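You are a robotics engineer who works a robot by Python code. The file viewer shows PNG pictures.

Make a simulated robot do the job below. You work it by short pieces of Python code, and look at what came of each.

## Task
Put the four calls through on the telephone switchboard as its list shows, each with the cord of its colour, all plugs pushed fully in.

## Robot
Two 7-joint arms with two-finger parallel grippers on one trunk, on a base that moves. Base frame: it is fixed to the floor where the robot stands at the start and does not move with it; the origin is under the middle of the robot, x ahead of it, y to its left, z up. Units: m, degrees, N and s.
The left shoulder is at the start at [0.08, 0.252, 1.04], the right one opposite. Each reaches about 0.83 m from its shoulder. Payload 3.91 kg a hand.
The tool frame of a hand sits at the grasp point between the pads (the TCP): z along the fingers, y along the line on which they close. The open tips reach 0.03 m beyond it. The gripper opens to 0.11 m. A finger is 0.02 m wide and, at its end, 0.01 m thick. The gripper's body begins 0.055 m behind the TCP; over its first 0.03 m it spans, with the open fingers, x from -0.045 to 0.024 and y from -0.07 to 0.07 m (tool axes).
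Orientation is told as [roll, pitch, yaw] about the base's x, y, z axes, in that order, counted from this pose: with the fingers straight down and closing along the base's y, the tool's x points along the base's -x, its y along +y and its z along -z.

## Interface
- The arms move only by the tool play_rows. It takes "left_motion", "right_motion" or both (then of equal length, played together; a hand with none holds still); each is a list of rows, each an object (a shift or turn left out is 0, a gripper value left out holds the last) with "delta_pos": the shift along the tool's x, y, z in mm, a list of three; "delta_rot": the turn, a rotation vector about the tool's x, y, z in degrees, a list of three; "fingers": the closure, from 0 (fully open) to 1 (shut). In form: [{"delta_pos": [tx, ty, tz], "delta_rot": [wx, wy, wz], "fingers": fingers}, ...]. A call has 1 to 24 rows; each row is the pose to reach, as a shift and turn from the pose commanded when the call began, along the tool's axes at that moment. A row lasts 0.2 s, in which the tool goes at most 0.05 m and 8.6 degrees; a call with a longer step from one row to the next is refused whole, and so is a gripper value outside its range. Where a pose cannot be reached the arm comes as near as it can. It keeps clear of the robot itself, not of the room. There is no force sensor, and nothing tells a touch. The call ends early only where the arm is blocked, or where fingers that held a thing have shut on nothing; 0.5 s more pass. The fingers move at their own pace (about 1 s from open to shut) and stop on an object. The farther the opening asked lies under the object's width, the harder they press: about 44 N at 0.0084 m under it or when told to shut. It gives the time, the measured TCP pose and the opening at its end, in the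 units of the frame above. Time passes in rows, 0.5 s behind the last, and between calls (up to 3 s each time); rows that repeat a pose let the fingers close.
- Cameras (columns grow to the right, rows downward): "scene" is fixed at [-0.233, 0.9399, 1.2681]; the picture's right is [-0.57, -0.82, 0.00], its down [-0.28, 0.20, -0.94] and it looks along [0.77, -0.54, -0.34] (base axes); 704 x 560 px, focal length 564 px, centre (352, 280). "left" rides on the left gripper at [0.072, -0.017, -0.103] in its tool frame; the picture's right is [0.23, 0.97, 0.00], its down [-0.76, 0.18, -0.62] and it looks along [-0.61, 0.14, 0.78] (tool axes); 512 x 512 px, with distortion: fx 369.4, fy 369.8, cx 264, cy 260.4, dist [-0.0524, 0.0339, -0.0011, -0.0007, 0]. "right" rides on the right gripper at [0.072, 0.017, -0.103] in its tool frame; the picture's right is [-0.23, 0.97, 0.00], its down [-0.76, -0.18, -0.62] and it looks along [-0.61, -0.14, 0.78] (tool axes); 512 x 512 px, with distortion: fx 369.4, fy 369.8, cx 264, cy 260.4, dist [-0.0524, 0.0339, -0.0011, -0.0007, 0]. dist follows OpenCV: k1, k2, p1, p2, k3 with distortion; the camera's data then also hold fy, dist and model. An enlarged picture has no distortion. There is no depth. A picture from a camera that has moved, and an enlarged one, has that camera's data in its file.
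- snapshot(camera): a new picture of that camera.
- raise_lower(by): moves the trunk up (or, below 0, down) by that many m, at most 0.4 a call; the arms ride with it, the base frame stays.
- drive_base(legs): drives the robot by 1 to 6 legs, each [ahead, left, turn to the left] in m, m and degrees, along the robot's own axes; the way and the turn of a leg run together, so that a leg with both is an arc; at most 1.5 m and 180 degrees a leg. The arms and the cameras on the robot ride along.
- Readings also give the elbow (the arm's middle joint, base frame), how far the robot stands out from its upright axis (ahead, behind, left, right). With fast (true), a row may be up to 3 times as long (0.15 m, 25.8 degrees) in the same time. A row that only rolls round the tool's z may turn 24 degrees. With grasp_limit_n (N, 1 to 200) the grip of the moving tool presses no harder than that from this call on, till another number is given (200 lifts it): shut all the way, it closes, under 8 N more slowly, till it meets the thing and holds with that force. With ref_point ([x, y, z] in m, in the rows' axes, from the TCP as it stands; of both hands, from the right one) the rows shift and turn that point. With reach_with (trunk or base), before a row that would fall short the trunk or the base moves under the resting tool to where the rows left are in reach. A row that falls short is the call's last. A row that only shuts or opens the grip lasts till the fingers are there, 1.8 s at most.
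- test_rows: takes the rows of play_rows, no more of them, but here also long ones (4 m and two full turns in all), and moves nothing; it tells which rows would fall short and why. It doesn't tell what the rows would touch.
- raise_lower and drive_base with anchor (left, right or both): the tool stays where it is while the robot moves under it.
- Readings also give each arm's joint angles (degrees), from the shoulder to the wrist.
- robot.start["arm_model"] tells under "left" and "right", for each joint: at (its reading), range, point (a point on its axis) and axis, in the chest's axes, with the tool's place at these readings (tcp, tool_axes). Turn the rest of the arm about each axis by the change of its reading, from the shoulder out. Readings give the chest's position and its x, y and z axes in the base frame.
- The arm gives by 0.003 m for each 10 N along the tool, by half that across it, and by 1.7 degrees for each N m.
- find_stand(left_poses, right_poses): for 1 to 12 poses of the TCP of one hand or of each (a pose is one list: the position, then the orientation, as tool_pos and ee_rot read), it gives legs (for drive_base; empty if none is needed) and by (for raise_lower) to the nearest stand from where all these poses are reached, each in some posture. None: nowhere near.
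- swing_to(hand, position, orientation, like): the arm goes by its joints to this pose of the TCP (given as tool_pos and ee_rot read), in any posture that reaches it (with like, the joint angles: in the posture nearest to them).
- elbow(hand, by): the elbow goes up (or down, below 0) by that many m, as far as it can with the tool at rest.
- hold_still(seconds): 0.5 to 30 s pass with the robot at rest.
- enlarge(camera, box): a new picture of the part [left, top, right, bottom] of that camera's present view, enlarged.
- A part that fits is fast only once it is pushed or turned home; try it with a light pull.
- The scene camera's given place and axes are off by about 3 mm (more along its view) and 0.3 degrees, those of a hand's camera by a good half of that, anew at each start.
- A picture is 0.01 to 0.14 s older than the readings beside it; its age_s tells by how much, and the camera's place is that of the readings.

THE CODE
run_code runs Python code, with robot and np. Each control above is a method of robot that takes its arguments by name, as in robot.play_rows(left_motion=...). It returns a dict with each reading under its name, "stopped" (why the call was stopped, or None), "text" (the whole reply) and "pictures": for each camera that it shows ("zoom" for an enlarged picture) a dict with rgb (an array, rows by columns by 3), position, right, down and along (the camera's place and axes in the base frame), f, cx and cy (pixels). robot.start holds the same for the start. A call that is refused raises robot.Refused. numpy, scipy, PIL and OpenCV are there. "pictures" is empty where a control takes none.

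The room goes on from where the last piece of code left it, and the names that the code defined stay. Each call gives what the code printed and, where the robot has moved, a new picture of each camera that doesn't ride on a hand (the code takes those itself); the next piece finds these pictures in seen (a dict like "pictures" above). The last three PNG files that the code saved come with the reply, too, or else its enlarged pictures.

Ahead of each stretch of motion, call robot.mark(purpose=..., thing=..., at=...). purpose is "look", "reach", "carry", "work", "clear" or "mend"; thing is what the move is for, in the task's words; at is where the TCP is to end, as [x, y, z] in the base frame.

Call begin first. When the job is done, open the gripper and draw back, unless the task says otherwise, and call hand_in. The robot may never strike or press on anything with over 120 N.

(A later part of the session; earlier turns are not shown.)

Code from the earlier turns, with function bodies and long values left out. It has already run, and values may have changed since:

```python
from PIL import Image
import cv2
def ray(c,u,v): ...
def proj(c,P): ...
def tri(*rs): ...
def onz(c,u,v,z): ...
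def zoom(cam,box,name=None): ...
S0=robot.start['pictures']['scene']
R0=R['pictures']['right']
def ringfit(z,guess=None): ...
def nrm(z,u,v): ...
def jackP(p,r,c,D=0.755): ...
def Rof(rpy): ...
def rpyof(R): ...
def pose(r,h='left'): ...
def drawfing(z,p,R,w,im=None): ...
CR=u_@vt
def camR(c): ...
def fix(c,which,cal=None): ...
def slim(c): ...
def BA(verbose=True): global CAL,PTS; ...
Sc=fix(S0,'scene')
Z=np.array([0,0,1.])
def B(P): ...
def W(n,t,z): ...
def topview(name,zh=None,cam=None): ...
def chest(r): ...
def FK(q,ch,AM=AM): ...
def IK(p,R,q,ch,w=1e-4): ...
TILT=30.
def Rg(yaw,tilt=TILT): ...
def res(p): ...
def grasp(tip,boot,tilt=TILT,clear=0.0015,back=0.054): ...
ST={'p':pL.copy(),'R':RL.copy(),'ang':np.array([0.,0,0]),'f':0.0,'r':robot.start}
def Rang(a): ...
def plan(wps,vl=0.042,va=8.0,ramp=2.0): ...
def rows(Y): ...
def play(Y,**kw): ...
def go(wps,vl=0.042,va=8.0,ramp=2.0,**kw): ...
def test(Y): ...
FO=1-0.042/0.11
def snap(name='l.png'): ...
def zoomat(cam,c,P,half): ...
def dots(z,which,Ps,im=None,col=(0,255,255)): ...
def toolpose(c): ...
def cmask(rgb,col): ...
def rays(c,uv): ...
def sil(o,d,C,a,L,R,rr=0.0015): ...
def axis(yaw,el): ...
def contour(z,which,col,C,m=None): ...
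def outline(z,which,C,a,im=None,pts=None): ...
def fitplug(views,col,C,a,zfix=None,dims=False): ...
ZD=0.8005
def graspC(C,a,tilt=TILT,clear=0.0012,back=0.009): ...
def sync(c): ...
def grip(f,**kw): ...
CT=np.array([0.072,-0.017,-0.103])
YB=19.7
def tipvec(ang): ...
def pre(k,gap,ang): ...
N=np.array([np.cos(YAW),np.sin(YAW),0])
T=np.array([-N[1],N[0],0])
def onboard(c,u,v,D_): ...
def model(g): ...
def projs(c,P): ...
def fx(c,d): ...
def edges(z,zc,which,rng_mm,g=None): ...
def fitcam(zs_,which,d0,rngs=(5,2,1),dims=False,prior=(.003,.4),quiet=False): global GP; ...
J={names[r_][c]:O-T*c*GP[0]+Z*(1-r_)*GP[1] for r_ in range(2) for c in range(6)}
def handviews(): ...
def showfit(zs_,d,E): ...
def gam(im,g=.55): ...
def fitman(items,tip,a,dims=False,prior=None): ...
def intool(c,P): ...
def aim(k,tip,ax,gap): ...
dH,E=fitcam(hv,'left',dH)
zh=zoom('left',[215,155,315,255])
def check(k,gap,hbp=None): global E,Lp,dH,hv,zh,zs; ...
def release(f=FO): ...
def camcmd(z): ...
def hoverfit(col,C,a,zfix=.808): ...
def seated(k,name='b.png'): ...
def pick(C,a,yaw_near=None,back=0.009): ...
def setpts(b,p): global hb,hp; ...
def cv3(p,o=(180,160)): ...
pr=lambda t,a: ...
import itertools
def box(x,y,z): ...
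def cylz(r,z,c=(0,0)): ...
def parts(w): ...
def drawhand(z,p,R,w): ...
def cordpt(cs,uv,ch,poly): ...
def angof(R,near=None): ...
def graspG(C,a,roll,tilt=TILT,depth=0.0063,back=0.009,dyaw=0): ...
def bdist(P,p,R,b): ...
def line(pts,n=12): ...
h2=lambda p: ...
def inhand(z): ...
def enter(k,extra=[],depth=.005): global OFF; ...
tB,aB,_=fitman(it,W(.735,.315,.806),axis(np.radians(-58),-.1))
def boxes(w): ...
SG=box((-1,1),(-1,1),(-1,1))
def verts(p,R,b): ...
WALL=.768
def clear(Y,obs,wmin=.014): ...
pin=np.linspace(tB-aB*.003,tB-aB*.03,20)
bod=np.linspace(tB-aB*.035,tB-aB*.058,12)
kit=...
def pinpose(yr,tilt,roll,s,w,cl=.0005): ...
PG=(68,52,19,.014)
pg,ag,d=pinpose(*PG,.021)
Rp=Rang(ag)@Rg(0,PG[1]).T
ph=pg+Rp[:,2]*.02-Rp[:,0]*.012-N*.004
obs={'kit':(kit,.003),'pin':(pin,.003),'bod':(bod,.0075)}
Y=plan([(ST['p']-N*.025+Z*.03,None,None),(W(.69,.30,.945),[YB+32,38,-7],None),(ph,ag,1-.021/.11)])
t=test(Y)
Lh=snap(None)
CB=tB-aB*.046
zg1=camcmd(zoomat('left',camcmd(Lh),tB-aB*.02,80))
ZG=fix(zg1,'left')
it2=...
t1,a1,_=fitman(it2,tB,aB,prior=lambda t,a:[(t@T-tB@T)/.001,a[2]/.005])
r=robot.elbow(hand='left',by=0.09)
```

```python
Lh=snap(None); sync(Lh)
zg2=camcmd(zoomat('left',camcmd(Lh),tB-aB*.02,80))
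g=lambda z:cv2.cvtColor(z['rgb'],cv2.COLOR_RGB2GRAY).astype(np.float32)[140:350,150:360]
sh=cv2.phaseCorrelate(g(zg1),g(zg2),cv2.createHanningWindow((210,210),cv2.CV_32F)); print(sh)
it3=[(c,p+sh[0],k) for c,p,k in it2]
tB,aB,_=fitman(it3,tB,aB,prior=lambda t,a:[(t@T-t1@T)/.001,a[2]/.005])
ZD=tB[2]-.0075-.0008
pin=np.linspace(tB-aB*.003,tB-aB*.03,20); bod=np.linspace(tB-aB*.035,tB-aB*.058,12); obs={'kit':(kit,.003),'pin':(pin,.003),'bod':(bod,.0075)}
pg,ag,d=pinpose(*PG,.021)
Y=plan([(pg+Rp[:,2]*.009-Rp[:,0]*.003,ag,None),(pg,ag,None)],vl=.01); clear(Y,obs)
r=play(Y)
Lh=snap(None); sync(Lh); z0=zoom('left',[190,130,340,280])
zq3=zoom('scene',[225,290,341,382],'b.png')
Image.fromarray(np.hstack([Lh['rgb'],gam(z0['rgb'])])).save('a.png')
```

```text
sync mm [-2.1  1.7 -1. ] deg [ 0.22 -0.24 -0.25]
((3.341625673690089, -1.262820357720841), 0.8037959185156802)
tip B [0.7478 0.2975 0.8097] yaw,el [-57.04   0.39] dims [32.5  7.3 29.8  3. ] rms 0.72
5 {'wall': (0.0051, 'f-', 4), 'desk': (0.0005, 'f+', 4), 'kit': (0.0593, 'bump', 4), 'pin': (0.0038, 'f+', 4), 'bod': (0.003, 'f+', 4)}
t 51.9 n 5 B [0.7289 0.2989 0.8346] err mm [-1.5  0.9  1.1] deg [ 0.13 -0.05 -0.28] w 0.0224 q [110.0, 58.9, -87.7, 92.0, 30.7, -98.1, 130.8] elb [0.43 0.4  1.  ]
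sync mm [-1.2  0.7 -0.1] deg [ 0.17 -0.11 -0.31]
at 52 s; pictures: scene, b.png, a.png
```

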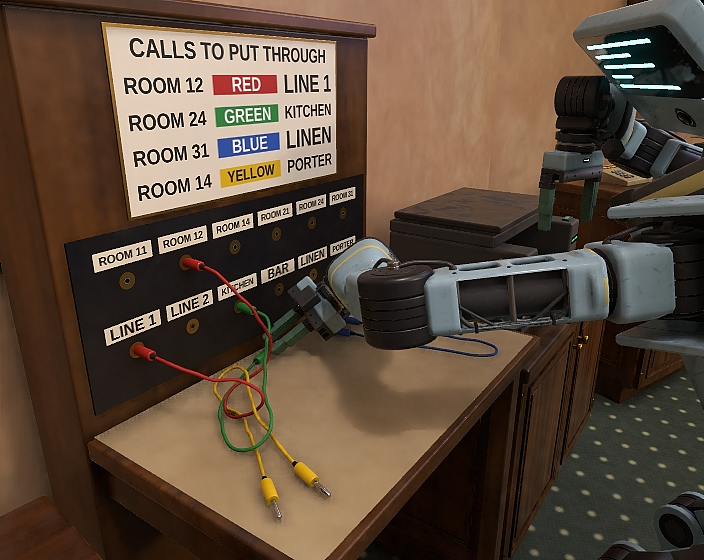

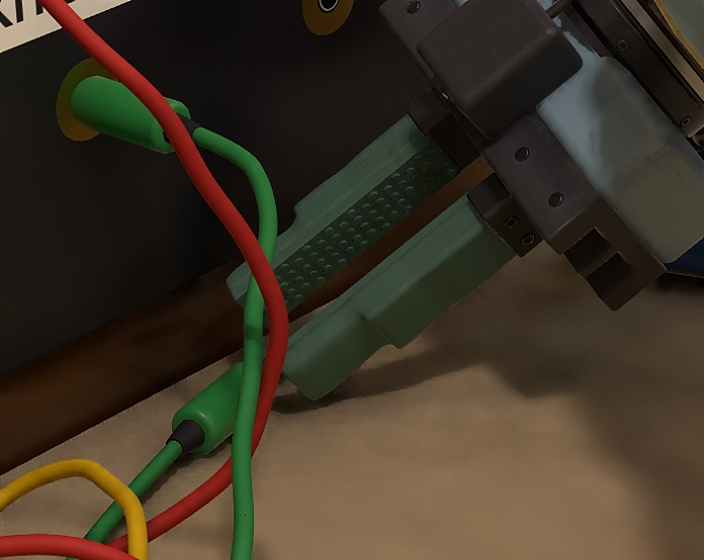

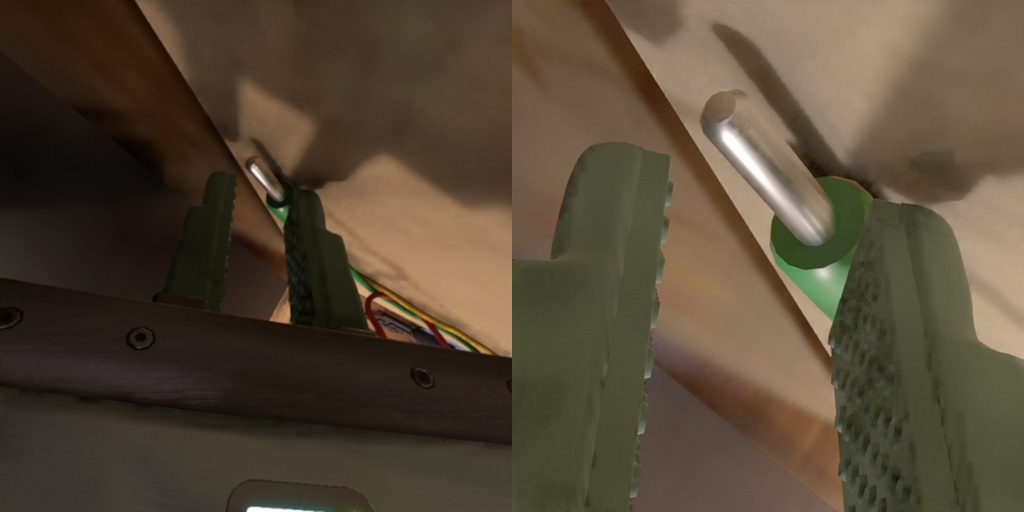

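```python
Y=[]
for w,back,roll in [(.017,0,19),(.0125,.001,19),(.0125,.005,17),(.0125,.011,14),(.0125,.016,12)]:
    p,a_,d=pinpose(PG[0],PG[1],roll,.016,w,cl=-.0003); Y.append(np.r_[p-N*back,a_,1-w/.11]); print(d)
y=Y[-1].copy();y[6]=1;Y.append(y); clear(Y,{'kit':(kit,.003)},wmin=.006)
r=play(Y)
Lh=snap(None); sync(Lh); z0=zoom('left',[190,130,340,280])
zq3=zoom('scene',[225,300,341,392],'b.png')
Image.fromarray(np.hstack([Lh['rgb'],gam(z0['rgb'])])).save('a.png')
```

```text
0.0026102079736706626
0.0033849451035723763
0.003910856615190205
0.004699371599570331
0.005226661091962501
6 {'wall': (0.0069, 'f-', 0), 'desk': (-0.0003, 'f+', 0), 'kit': (0.0579, 'bump', 0)}
t 53.8 n 6 B [0.7169 0.3004 0.8317] err mm [-0.6  1.9  1.5] deg [-0.01  0.1   0.21] w 0.0045 q [110.2, 58.2, -87.7, 91.6, 33.7, -102.2, 125.9] elb [0.43 0.4  1.  ]
sync mm [-1.6  0.7  1. ] deg [ 0.1  -0.12  0.11]
at 54 s; pictures: scene, b.png, a.png
```

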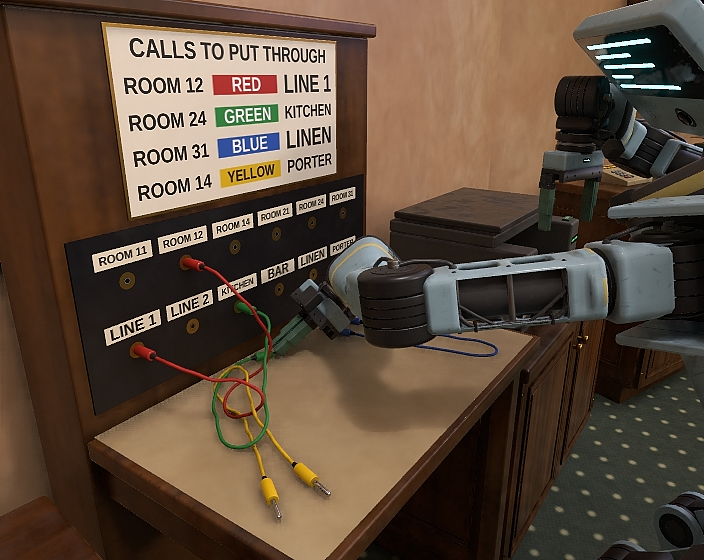

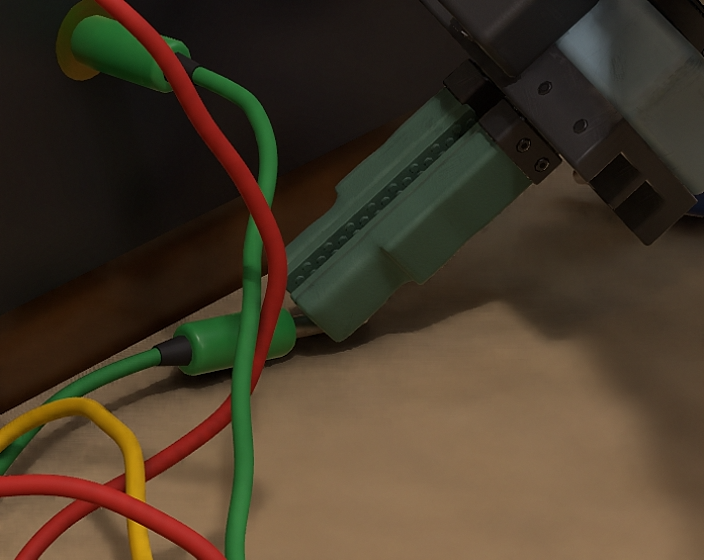

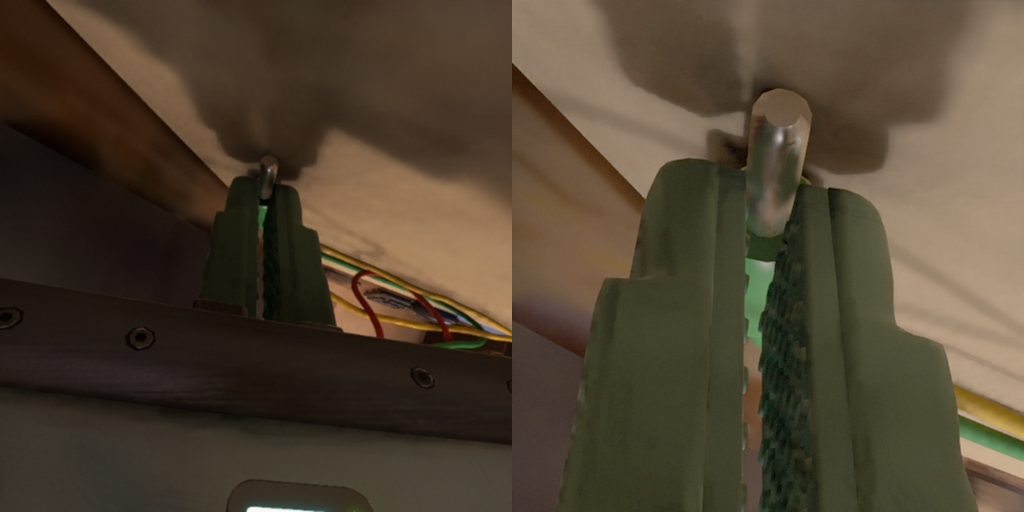

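```python
for a_,b_ in [((527,262),(144,327)),((533,280),(170,274))]:
    P,e=tri(ray(Sc,*a_),ray(R0,*b_)); print('copier',B(P),e)
def armpath(Y):
    q=np.array(ST['r']['left_joint angles']);ch=chest(ST['r'])
    for y in Y: q,e=IK(y[:3],Rang(y[3:6]),q,ch)
    pts=FK(q,ch)[2]; print('q',q.round(0),round(e,4),'elbow',B(pts[3]),'wrist',B(pts[5]))
LOW=np.array([.01,0,.03])
def bylow(P,ang): return P-Rang(ang)@LOW
low=ST['p']+ST['R']@LOW; print(B(low))
a1_=[YB+70,47,-11];a2_=[YB+72,38,-10]
Y=plan([(bylow(W(.68,.275,.811),a1_),a1_,None),(bylow(W(.605,.205,.814),a2_),a2_,None)],vl=.016)
clear(Y,{'kit':(kit,.003),'blue':(line([(.66,.17,.808),(.735,.19,.808),(.745,.135,.808),(.675,.118,.808)]),.0075)},wmin=.005); armpath(Y); t=test(Y)
```

```text
copier [ 0.5112 -0.3355  0.8439] [0.0009062119221444552, 0.000906211922144338]
copier [ 0.4701 -0.2601  0.8292] [0.0002020351038364869, 0.00020203510383661675]
[0.7291 0.3126 0.8045]
12 {'wall': (0.0222, 'body', 0), 'desk': (0.0013, 'f+', 0), 'kit': (0.0673, 'bump', 0), 'blue': (0.0048, 'cam', 0)}
q [ 117.   57.  -91.  115.   56. -114.  148.] 0.0 elbow [0.4422 0.3864 1.0159] wrist [0.536  0.0933 0.9908]
every row is in reach
at 54 s; pictures: scene
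```

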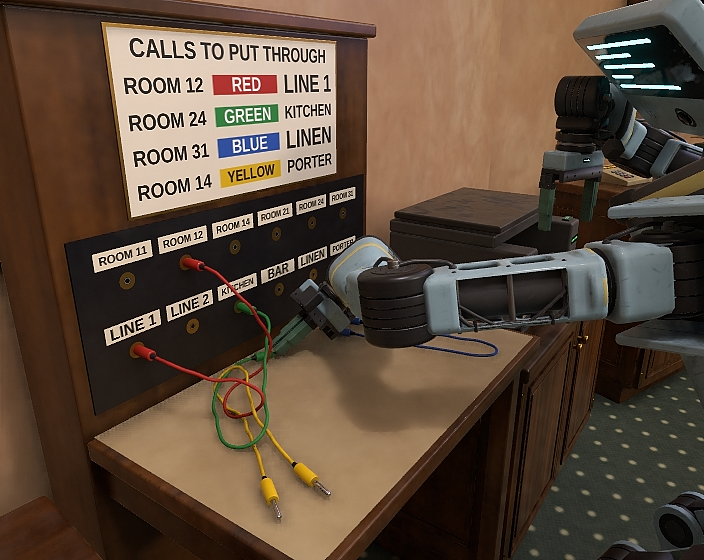

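```python
robot.mark(purpose='mend',thing='second green plug: draw it onto the open desk',at=Y[-1][:3].tolist())
r=play(Y)
Lh=snap(None); sync(Lh); z0=zoom('left',[190,130,340,280])
zq3=zoom('scene',[150,280,400,510],'b.png')
Image.fromarray(np.hstack([Lh['rgb'],gam(z0['rgb'])])).save('a.png')
```

```text
t 56.7 n 12 B [0.595  0.1976 0.8422] err mm [-1.8  1.1 -1.1] deg [ 0.29  0.04 -0.26] w 0.0045 q [114.2, 56.8, -87.7, 115.0, 54.8, -115.3, 147.4] elb [0.44 0.39 1.01]
sync mm [-0.7  0.4  0.2] deg [ 0.18 -0.08 -0.3 ]
at 57 s; pictures: scene, b.png, a.png
```

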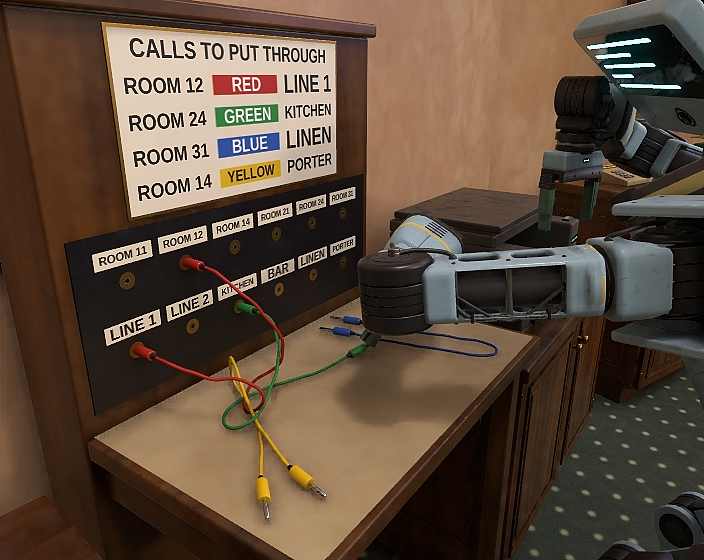

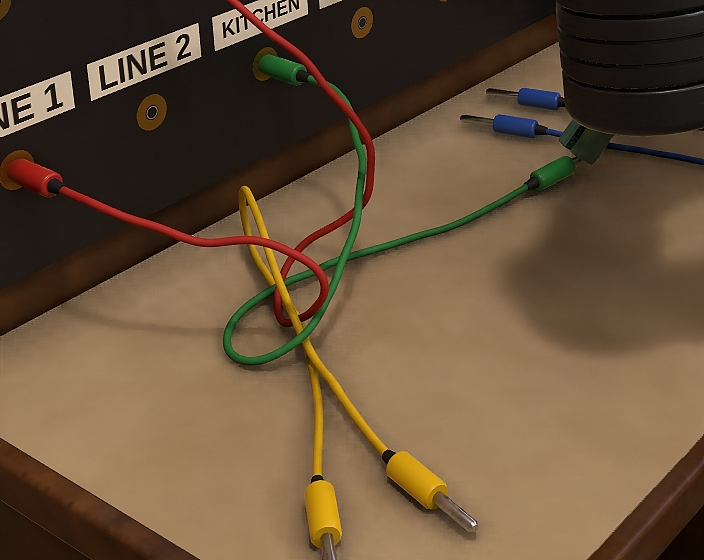

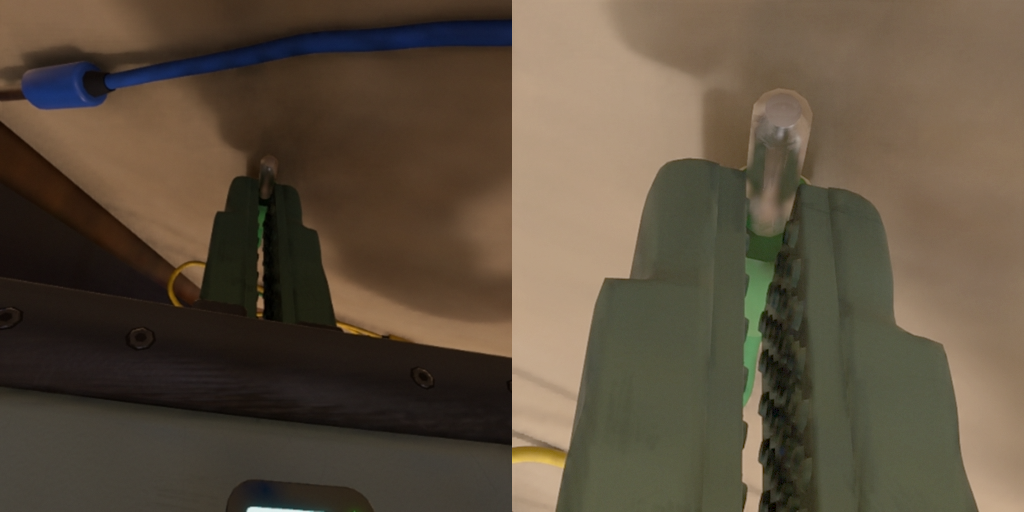

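```python
ZD=0.8005
a=PTS['bluA tip']-PTS['bluA boot'];a/=np.linalg.norm(a);C=PTS['bluA tip']-a*.046
zs=zoomat('scene',S0,C,58)
C1,a1,cs=fitplug([(zs,'scene')],'blue',C,a,.808)
pg,yw=graspC(C1,a1)
ST['f']=1-.022/.11
Y=plan([(ST['p']+Z*.025,ST['ang']+[-4,-1,1],None),(pg+Z*.04,[yw,TILT,0],FO)],vl=.03); ST['f']=1.; clear(Y,{'kit':(kit,.003)}); t=test(Y)
assert 'every row' in t['text']
robot.mark(purpose='clear',thing='second green plug on the desk',at=(ST['p']+Z*.025).tolist())
release(1-.022/.11)
robot.mark(purpose='reach',thing='first plug of the blue cord',at=pg.tolist())
r=play(Y)
C2,a2=hoverfit('blue',C1,a1)
```

```text
C [0.5857 0.4002 0.808 ] B [0.6863 0.1793 0.808 ] yaw,el [35.8 -0. ] L,R [0.0325 0.0073] rms 1.29
10 {'wall': (0.0651, 'f-', 9), 'desk': (0.0196, 'f+', 0), 'kit': (0.1426, 'body', 9)}
every row is in reach
t 57.2 n 1 B [0.5949 0.1975 0.8422] err mm [-1.9  1.  -1.1] deg [ 0.29  0.04 -0.26] w 0.0216 q [114.2, 56.8, -87.7, 115.0, 54.8, -115.3, 147.4] elb [0.44 0.39 1.01]
t 59.5 n 10 B [0.6704 0.176  0.8724] err mm [-1.2  1.  -0.3] deg [ 0.28 -0.02  0.  ] w 0.0416 q [125.3, 62.9, -92.3, 108.7, 60.4, -85.0, 83.1] elb [0.42 0.42 1.04]
sync mm [-1.4  2.5 -0.6] deg [ 0.05 -0.2  -0.15]
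C [0.5861 0.401  0.808 ] B [0.687 0.18  0.808] yaw,el [38.4  0. ] L,R [0.0325 0.0073] rms 1.54
vs scene mm [0.7248 0.6537 0.0001]
at 60 s; pictures: scene, a.png
```

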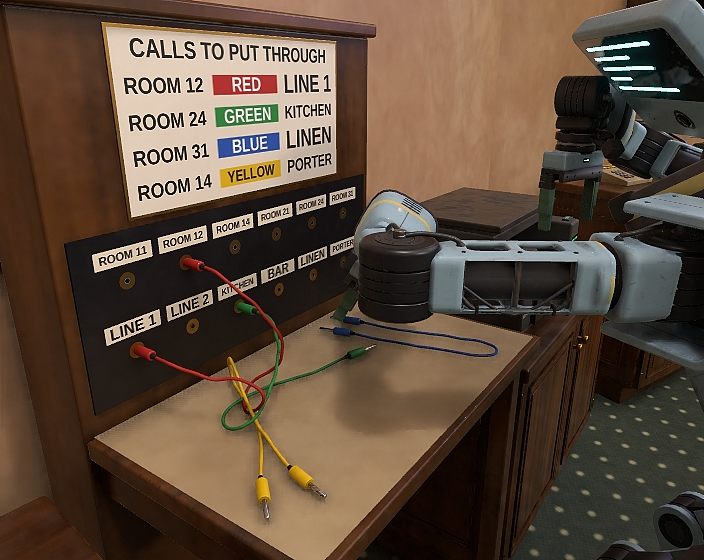

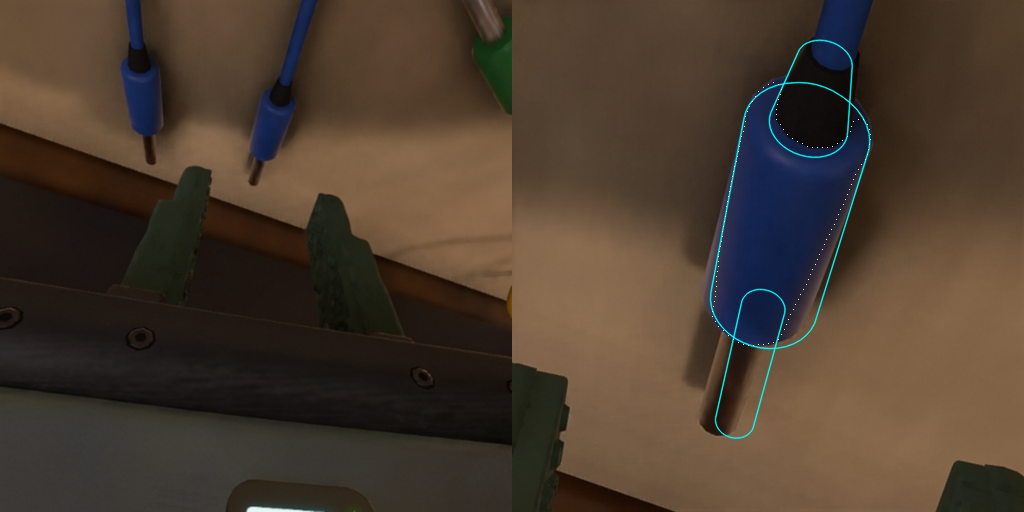

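```python
r=pick(C1,a1)
TIP=np.array([.059,-.0005,-.0234]); OFF=W(.0093,-.011,-.004)
ang=np.array([YB+.6,TILT,0])
pt=pre('LINEN',0.012,ang)+OFF
Y=plan([(W(.676,.168,.90),[YB+5,TILT,0],None),(pt,ang,None)],vl=.025); clear(Y,{'kit':(kit,.003)}); t=test(Y)
assert 'every row' in t['text']
robot.mark(purpose='carry',thing='blue plug to LINEN',at=pt.tolist())
r=play(Y)
dH=dH+[.003,0,0,0,0,0]
setpts([(518,110),(455,125),(393,168),(352,245),(336,310),(706,188),(722,208),(750,270),(754,340),(700,465),(640,578),(575,710),(543,768),(495,808),(435,826),(368,820),(305,792)],[(403,830),(380,890),(350,956),(335,978),(308,990)])
t2,a2=check('LINEN',.012)
def big(): Image.fromarray(cv2.resize(gam(zh['rgb']),None,fx=2,fy=2,interpolation=cv2.INTER_CUBIC)).save('c.png')
big()
```

```text
t 61.5 n 6 B [0.6712 0.1759 0.8321] err mm [-0.4  0.9 -0.6] deg [ 0.19 -0.36  0.  ] w 0.013 q [120.7, 62.7, -93.5, 108.3, 56.4, -81.3, 85.5] elb [0.42 0.41 1.03]
7 {'wall': (0.0456, 'f-', 6), 'desk': (0.0082, 'f-', 0), 'kit': (0.1387, 'body', 0)}
every row is in reach
t 63.4 n 7 B [0.6974 0.1593 0.9243] err mm [-1.1  1.  -0.7] deg [ 0.35 -0.3   0.3 ] w 0.013 q [129.1, 61.5, -88.6, 102.6, 67.1, -81.3, 62.5] elb [0.43 0.41 1.06]
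sync mm [-1.3  0.8 -0.4] deg [-0.01 -0.38  0.11]
left n [69, 25, 75] rms 0.31 d mm [13.5  3.1 -5.5] deg [0.23 0.02 0.38] sd [0.19 0.41 0.03] 
tip B [0.7493 0.1712 0.9054] yaw,el [19.7   0.37] dims [32.5  7.3 29.8  3. ] rms 0.45
jack-tip [10.9638 -1.7806  0.1862]
at 63 s; pictures: scene, a.png, b.png, c.png
```

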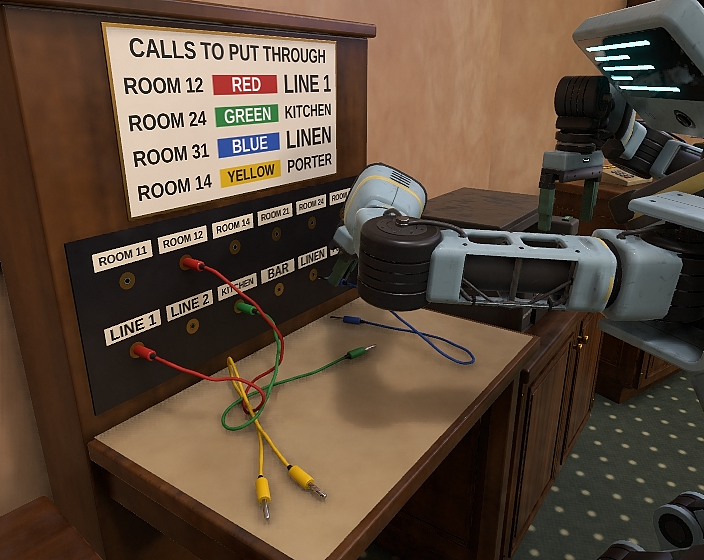

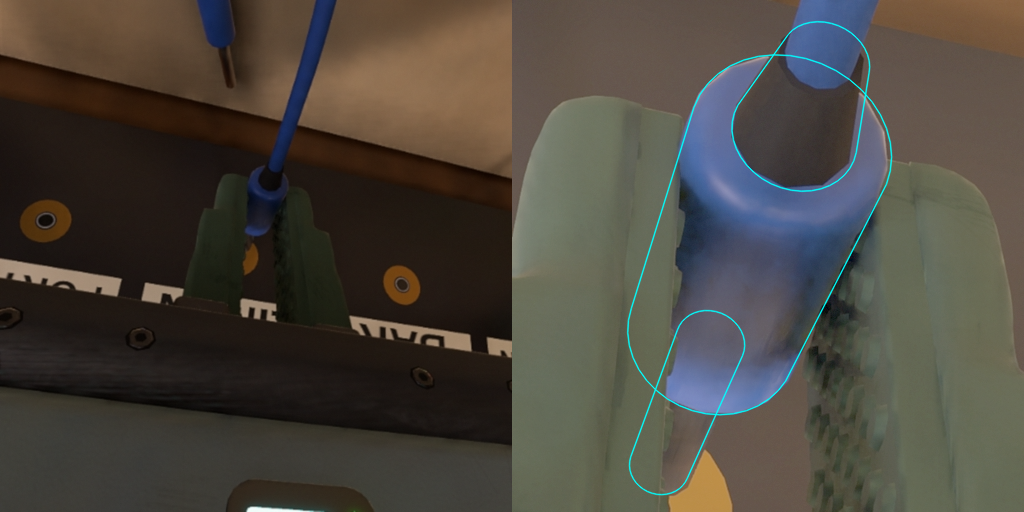

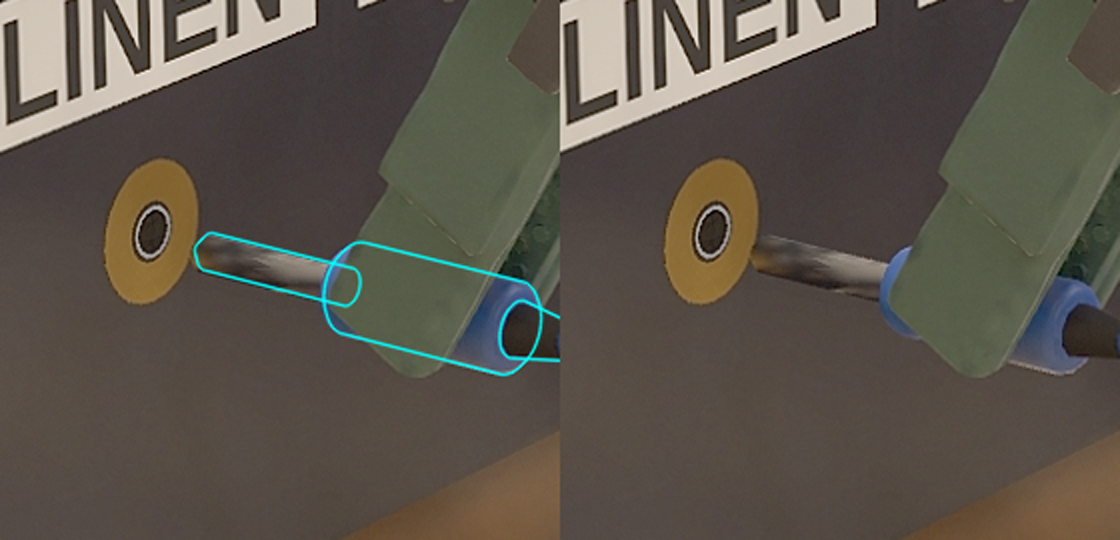

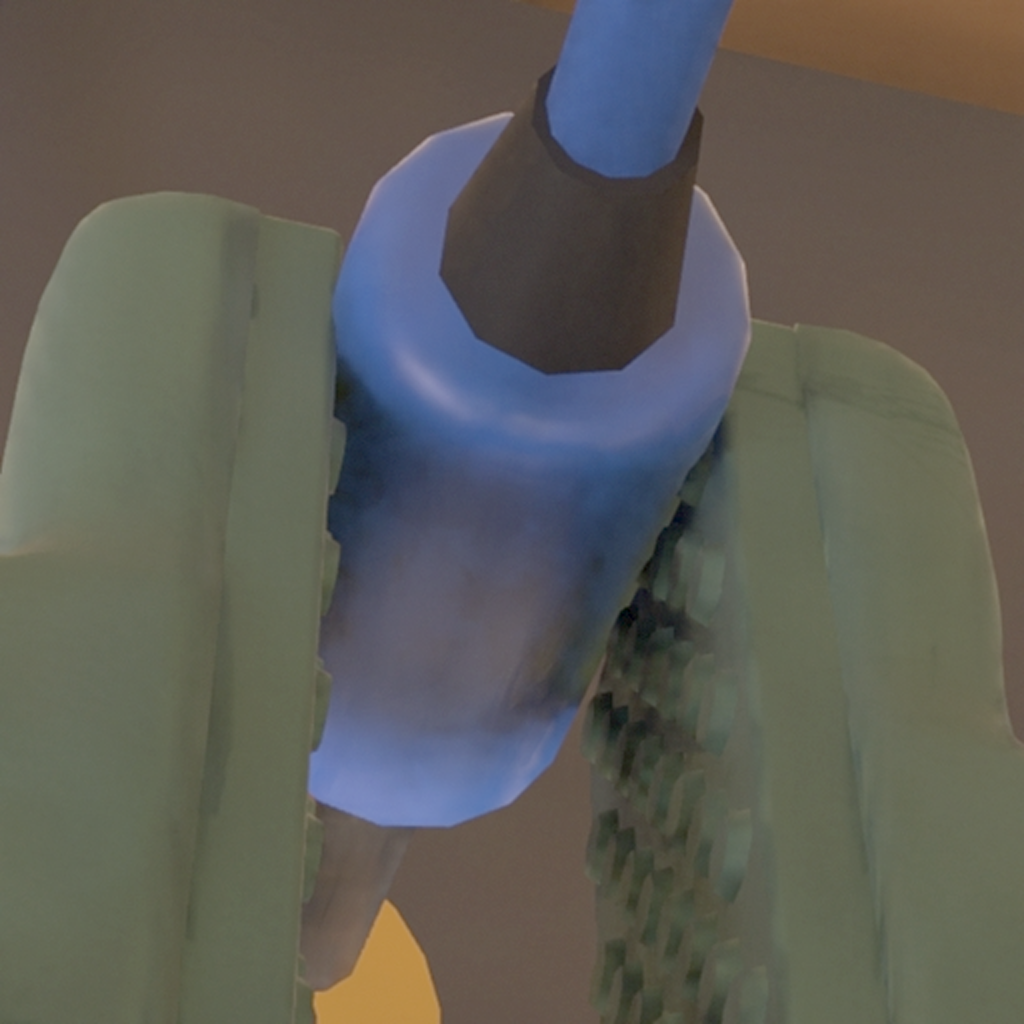

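```python
setpts([(505,113),(430,137),(378,183),(348,250),(334,310),(700,188),(745,265),(751,335),(735,390),(698,465),(640,578),(578,705),(553,762),(510,804),(450,826),(380,825),(315,798)],[(413,832),(388,895),(363,950),(350,975),(320,991)])
def insert(k,thing):
    global t2,a2,r
    robot.mark(purpose='work',thing=thing,at=(ST['p']+N*.042).tolist())
    r=enter(k)
    t2,a2=check(k,-.005); e=B(J[k]-t2)*1000
    assert e[0]<-4.2 and np.hypot(e[1],e[2])<.8,'not entered'
    r=go([(ST['p']+N*.0332,None,None)],vl=0.008)
    t2,a2=check(k,-.03); seated(k,'b.png'); e=B(J[k]-t2)*1000
    assert e[0]<-28.7,'not home'
    r=go([(ST['p']-N*.0098,None,None)],vl=0.008)
    t2,a2=check(k,-.03); seated(k,'b.png')
insert('LINEN','blue plug into LINEN')
zq3=zoom('scene',[150,280,400,510],'c.png')
```

```text
tip B [0.7494 0.1718 0.9053] yaw,el [20.35  0.27] dims [32.5  7.3 29.8  3. ] rms 0.39
jack-tip [10.8579 -2.3317  0.2398]
OFF [ 0.0082 -0.0133 -0.0038]
t 64.8 n 6 B [0.7141 0.1584 0.9254] err mm [-0.4  1.7 -0.1] deg [ 0.    0.03 -0.05] w 0.013 q [128.7, 60.0, -88.0, 98.4, 68.1, -80.2, 59.1] elb [0.43 0.4  1.06]
sync mm [-0.4  0.5 -0.8] deg [-0.12 -0.03 -0.21]
left n [72, 27, 72] rms 0.33 d mm [14.6  2.9 -7.8] deg [ 0.2  -0.04  0.22] sd [0.15 0.33 0.03] 
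tip B [0.764  0.1693 0.9056] yaw,el [19.39 -0.29] dims [32.5  7.3 29.8  3. ] rms 0.39
jack-tip [-3.7546  0.1262 -0.0068]
Traceback (most recent call last):
  File "code51", line 14, in <module>
    insert('LINEN','blue plug into LINEN')
    ~~~~~~^^^^^^^^^^^^^^^^^^^^^^^^^^^^^^^^
  File "code51", line 8, in insert
    assert e[0]<-4.2 and np.hypot(e[1],e[2])<.8,'not entered'
           ^^^^^^^^^^^^^^^^^^^^^^^^^^^^^^^^^^^^
AssertionError: not entered
at 65 s; pictures: scene, a.png, b.png
```

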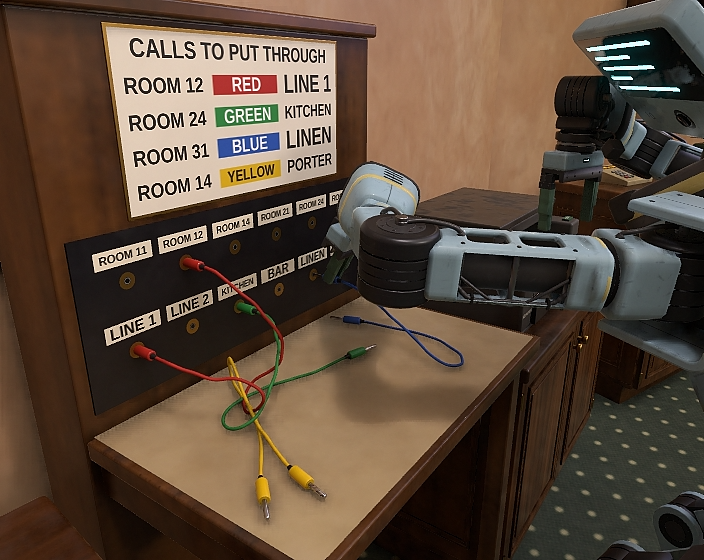

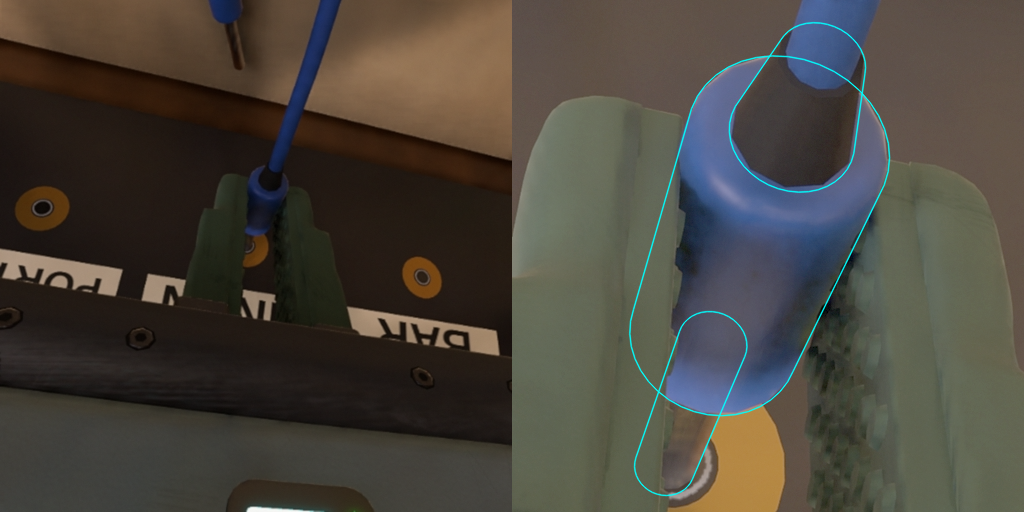

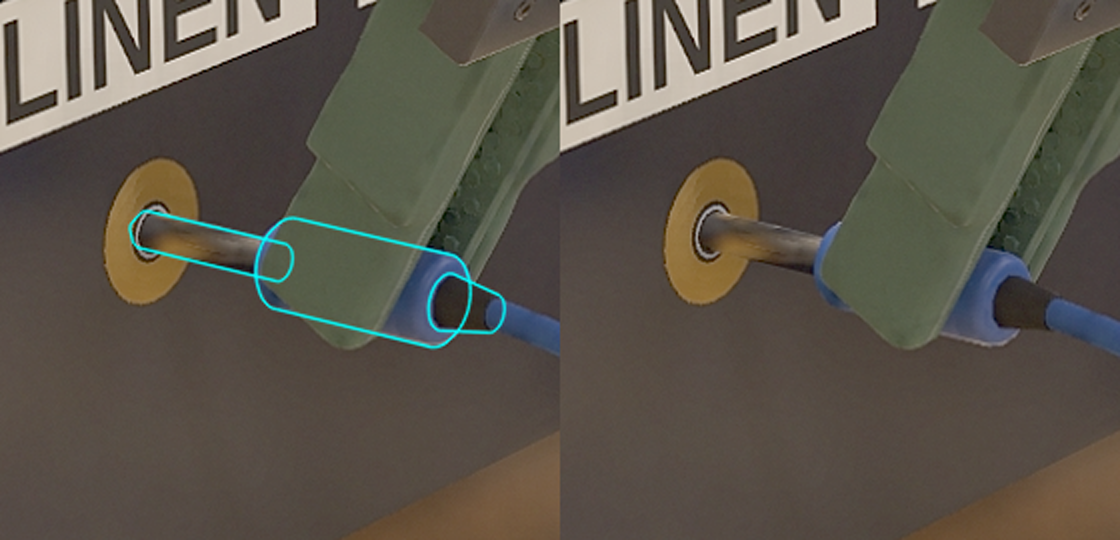

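```python
def home(k):
    global t2,a2,r
    e=B(J[k]-t2)
    r=go([(ST['p']+N*(.038+e[0]),None,None)],vl=0.008)
    t2,a2=check(k,-.03); seated(k,'b.png'); e=B(J[k]-t2)*1000
    assert e[0]<-28.7,'not home'
    r=go([(ST['p']-N*.0098,None,None)],vl=0.008)
    t2,a2=check(k,-.03); seated(k,'b.png')
def insert(k,thing):
    global t2,a2,r
    robot.mark(purpose='work',thing=thing,at=(ST['p']+N*.042).tolist())
    r=enter(k)
    t2,a2=check(k,-.005); e=B(J[k]-t2)*1000
    assert e[0]<-3 and np.hypot(e[1],e[2])<.8,'not entered'
    home(k)
home('LINEN')
zq3=zoom('scene',[200,250,480,490],'c.png')
```

```text
t 66.4 n 7 B [0.7401 0.1586 0.9262] err mm [-8.6  2.   0.7] deg [ 0.09  1.03 -0.  ] w 0.013 q [129.8, 56.3, -89.6, 89.8, 70.3, -78.6, 54.5] elb [0.44 0.38 1.06]
sync mm [-9.9  2.5 -0.8] deg [-0.02  1.06 -0.12]
left n [49, 19, 73] rms 0.36 d mm [12.   3.2 -6.7] deg [0.19 0.05 0.26] sd [0.1  0.24 0.04] 
tip B [0.7899 0.1694 0.9048] yaw,el [19.55 -1.4 ] dims [32.5  7.3 29.8  3. ] rms 0.39
jack-tip [-29.6749  -0.0056   0.8088]
t 67.3 n 4 B [0.7399 0.1576 0.9244] err mm [ 1.   1.  -1.1] deg [ 0.09 -0.07 -0.1 ] w 0.013 q [129.7, 57.1, -89.4, 91.6, 69.0, -78.2, 55.7] elb [0.44 0.39 1.06]
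sync mm [-0.7  2.4 -0.3] deg [-0.08 -0.07 -0.05]
left n [49, 20, 74] rms 0.35 d mm [12.2  2.6 -6.1] deg [0.29 0.04 0.27] sd [0.1  0.24 0.04] 
tip B [0.7899 0.1694 0.9052] yaw,el [19.59 -0.36] dims [32.5  7.3 29.8  3. ] rms 0.39
jack-tip [-29.7206  -0.0259   0.3925]
at 67 s; pictures: scene, a.png, b.png, c.png
```

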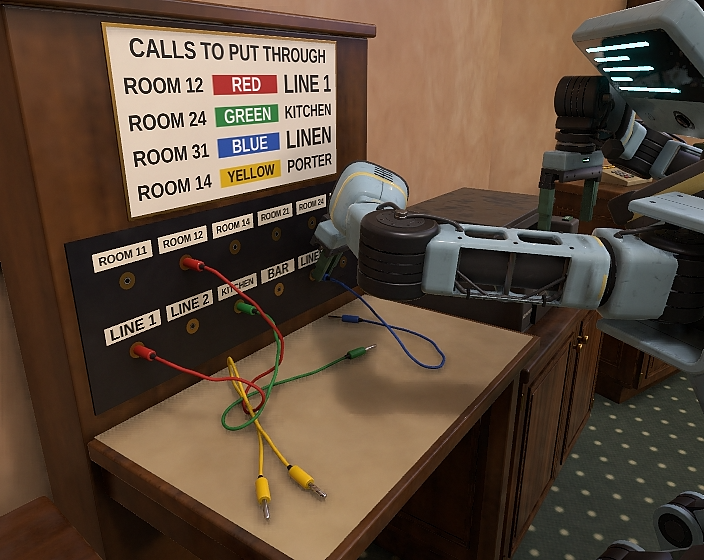

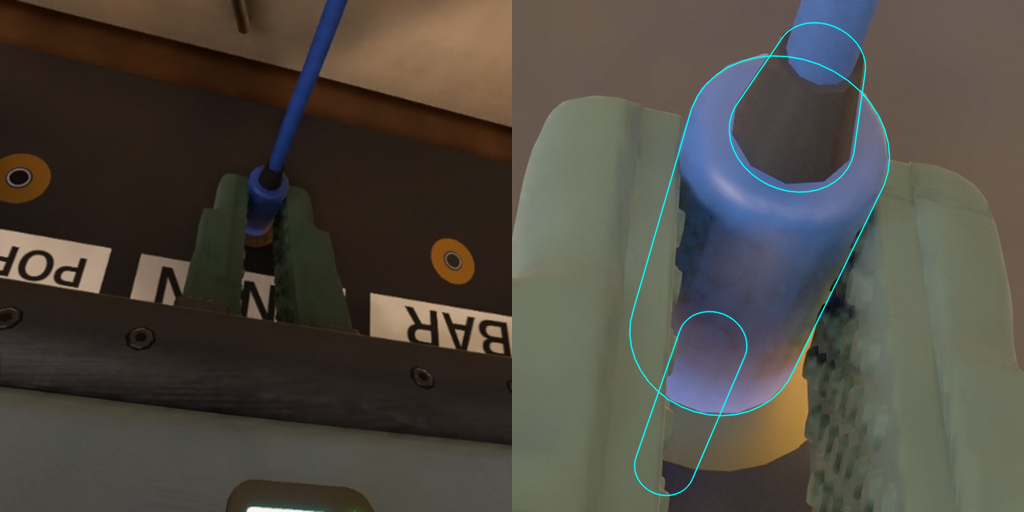

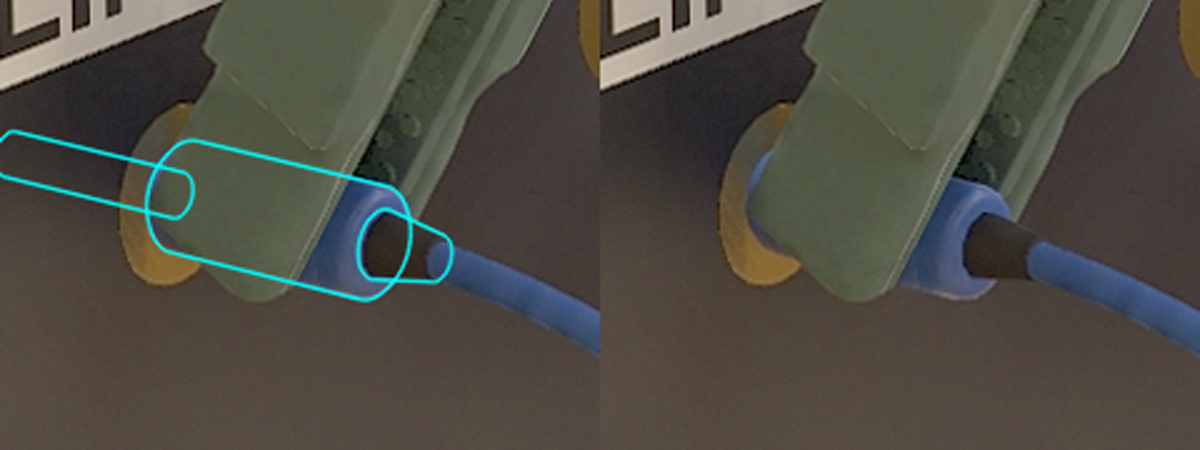

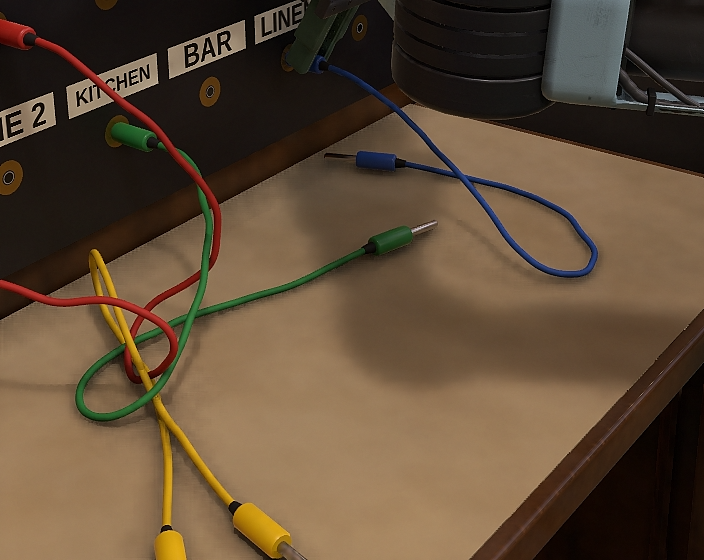

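```python
def scenefit(col,z,tipuv,bootuv):
    zc=fix(z,'scene'); t_=onz(zc,*tipuv,.808); b_=onz(zc,*bootuv,.808); a=t_-b_; print('len',np.linalg.norm(a)); a/=np.linalg.norm(a); C=t_-a*.046
    zs=zoomat('scene',S0,C,58); C1,a1,cs=fitplug([(zs,'scene')],col,C,a,.808); print('ends yaw',np.degrees(np.arctan2(a[1],a[0])),B(C))
    Image.fromarray(outline(zs,'scene',C1,a,pts=cs[0])).save('c.png'); return C1,a
C1,a1=scenefit('green',zq3,(437,222),(364,250))
pg,yw=graspC(C1,a1)
blueA=line([(.768,.157,.902),(.726,.157,.902),(.69,.157,.892),(.64,.16,.865),(.58,.165,.83),(.53,.17,.805)])
ST['f']=FO
Y=plan([(ST['p']-N*.028+Z*.033,None,None),(W(.655,.215,.955),[-35,TILT,0],None),(pg+Z*.04,[yw,TILT,0],FO)]); ST['f']=1.; clear(Y,{'kit':(kit,.003),'blueA':(blueA,.003)}); clear([np.r_[pg,yw,TILT,0,FO]],{'kit':(kit,.003),'blueA':(blueA,.003)}); t=test(Y)
assert 'every row' in t['text']
robot.mark(purpose='clear',thing='blue plug in LINEN',at=(ST['p']-N*.028+Z*.033).tolist())
release()
robot.mark(purpose='reach',thing='second plug of the green cord',at=pg.tolist())
r=play(Y)
C2,a2=hoverfit('green',C1,a1); seated('LINEN');
```

```text
len 0.07284089758745409
C [0.5004 0.426  0.808 ] B [0.6148 0.2324 0.808 ] yaw,el [-82.4  -0. ] L,R [0.0325 0.0073] rms 1.6
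ends yaw -85.13901388884433 [0.6132 0.2331 0.808 ]
17 {'wall': (0.0135, 'f+', 0), 'desk': (0.0412, 'f+', 16), 'kit': (0.0398, 'cam', 16), 'blueA': (0.0172, 'f+', 0)}
1 {'wall': (0.0727, 'j7', 0), 'desk': (0.0012, 'f-', 0), 'kit': (0.0181, 'cam', 0), 'blueA': (0.0653, 'f-', 0)}
every row is in reach
t 68.1 n 1 B [0.738  0.1583 0.9245] err mm [-0.9  1.6 -1. ] deg [-0.   -0.07 -0.05] w 0.042 q [129.6, 57.3, -89.4, 92.1, 68.9, -78.2, 56.1] elb [0.44 0.39 1.06]
t 72.0 n 17 B [0.6179 0.2484 0.8723] err mm [-0.8  1.3 -0.4] deg [-0.19  0.05  0.04] w 0.042 q [120.3, 77.3, -86.5, 88.9, 118.4, -82.1, -75.4] elb [0.36 0.47 1.04]
sync mm [-0.5  3.1 -0.4] deg [-0.16  0.19 -0.02]
C [0.4992 0.4278 0.808 ] B [0.6142 0.2345 0.808 ] yaw,el [-80.1  -0. ] L,R [0.0325 0.0073] rms 2.06
vs scene mm [-0.6017  2.1067 -0.0001]
at 72 s; pictures: scene, c.png, a.png, b.png
```

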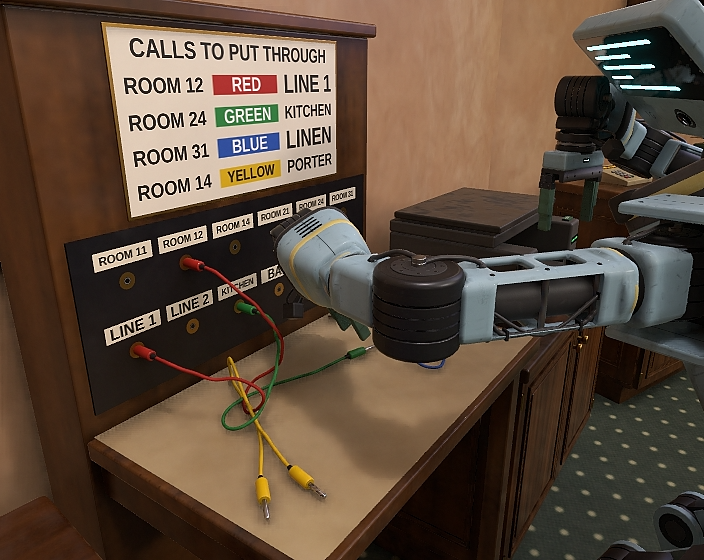

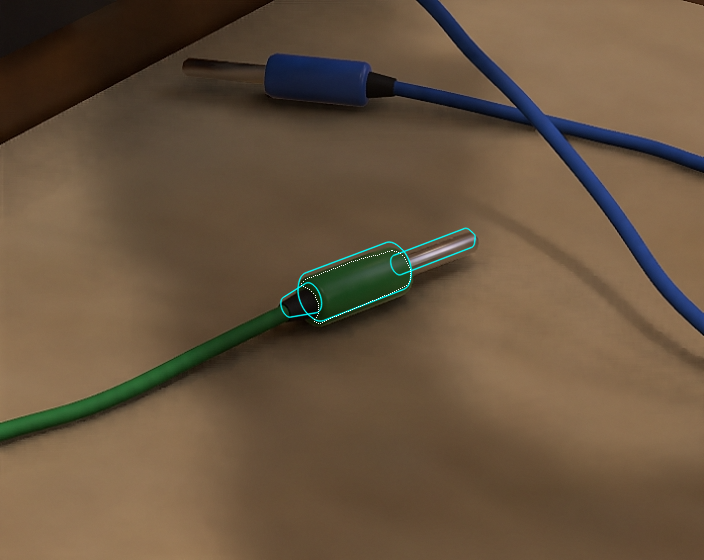

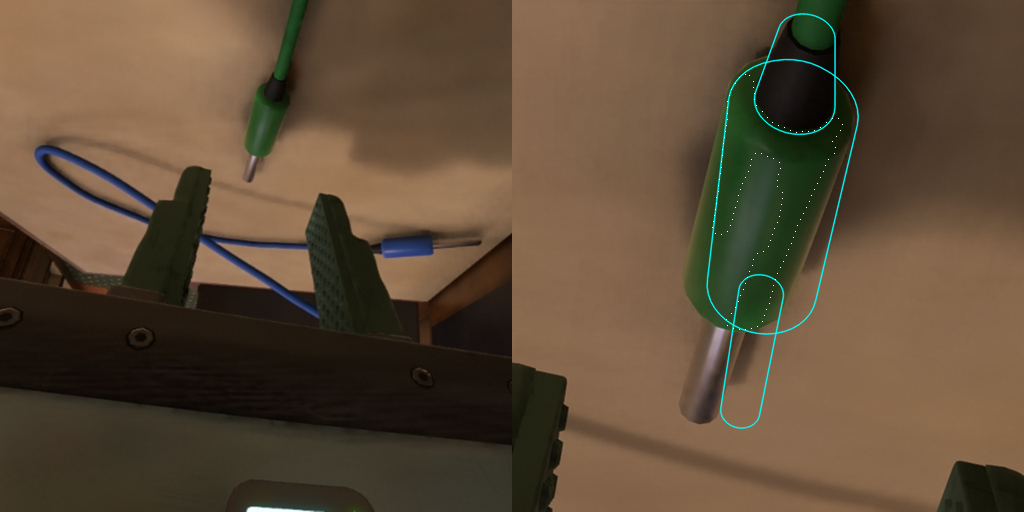

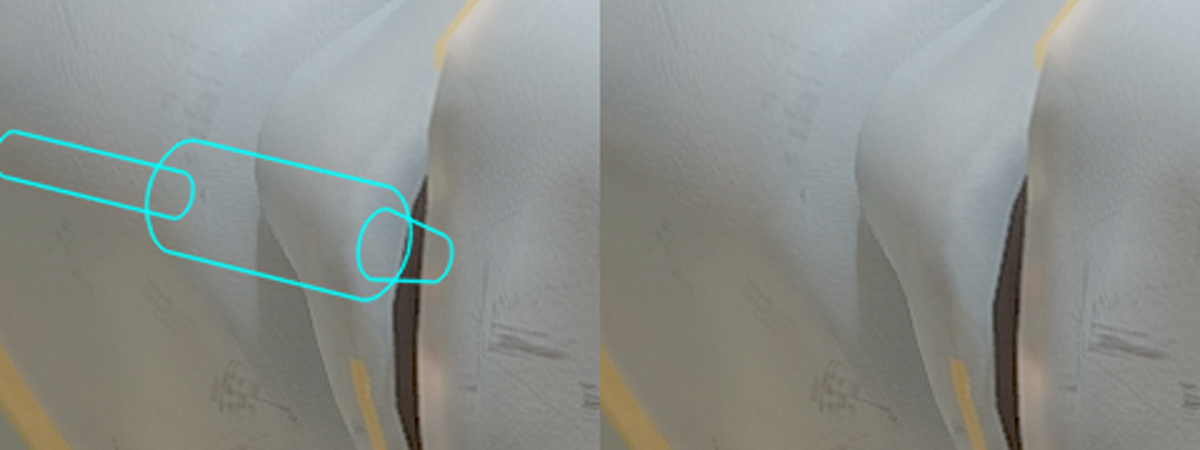

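```python
r=pick(W(.613,.234,.808),a1)
OFF=W(.0085,-.0135,-.003)
ang=np.array([YB+.4,TILT,0])
pt=pre('R24',0.012,ang)+OFF
Y=plan([(ST['p']+Z*.04,ST['ang']+[6,0,0],None),(W(.645,.225,.975),[-30,TILT,0],None),(pt,ang,None)],va=7.5); clear(Y,{'kit':(kit,.003),'blueA':(blueA,.003)}); t=test(Y)
assert 'every row' in t['text']
robot.mark(purpose='carry',thing='green plug to ROOM 24',at=pt.tolist())
r=play(Y)
t2,a2=check('R24',.012); big()
```

```text
t 73.9 n 6 B [0.6157 0.2507 0.8331] err mm [-1.3  1.9  0.4] deg [-0.1   0.03  0.14] w 0.0135 q [115.5, 77.4, -87.4, 88.8, 117.9, -77.2, -78.3] elb [0.36 0.48 1.03]
17 {'wall': (0.0465, 'f-', 16), 'desk': (0.0149, 'f+', 0), 'kit': (0.0289, 'cam', 0), 'blueA': (0.0591, 'f+', 1)}
every row is in reach
t 77.6 n 17 B [0.6951 0.1562 1.0282] err mm [-2.7  0.2 -0.5] deg [-0.09 -0.1   0.05] w 0.0135 q [139.0, 58.0, -84.5, 97.0, 74.8, -91.7, 56.8] elb [0.44 0.4  1.1 ]
sync mm [-2.1  1.5 -0.8] deg [-0.17 -0.03 -0.06]
left n [65, 29, 108] rms 0.29 d mm [13.4  1.4 -5.6] deg [ 0.18 -0.07  0.27] sd [0.11 0.18 0.03] 
tip B [0.7472 0.1688 1.007 ] yaw,el [19.92 -0.01] dims [32.5  7.3 29.8  3. ] rms 0.39
jack-tip [13.0244  0.5963  1.3203]
at 78 s; pictures: scene, a.png, b.png, c.png
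```

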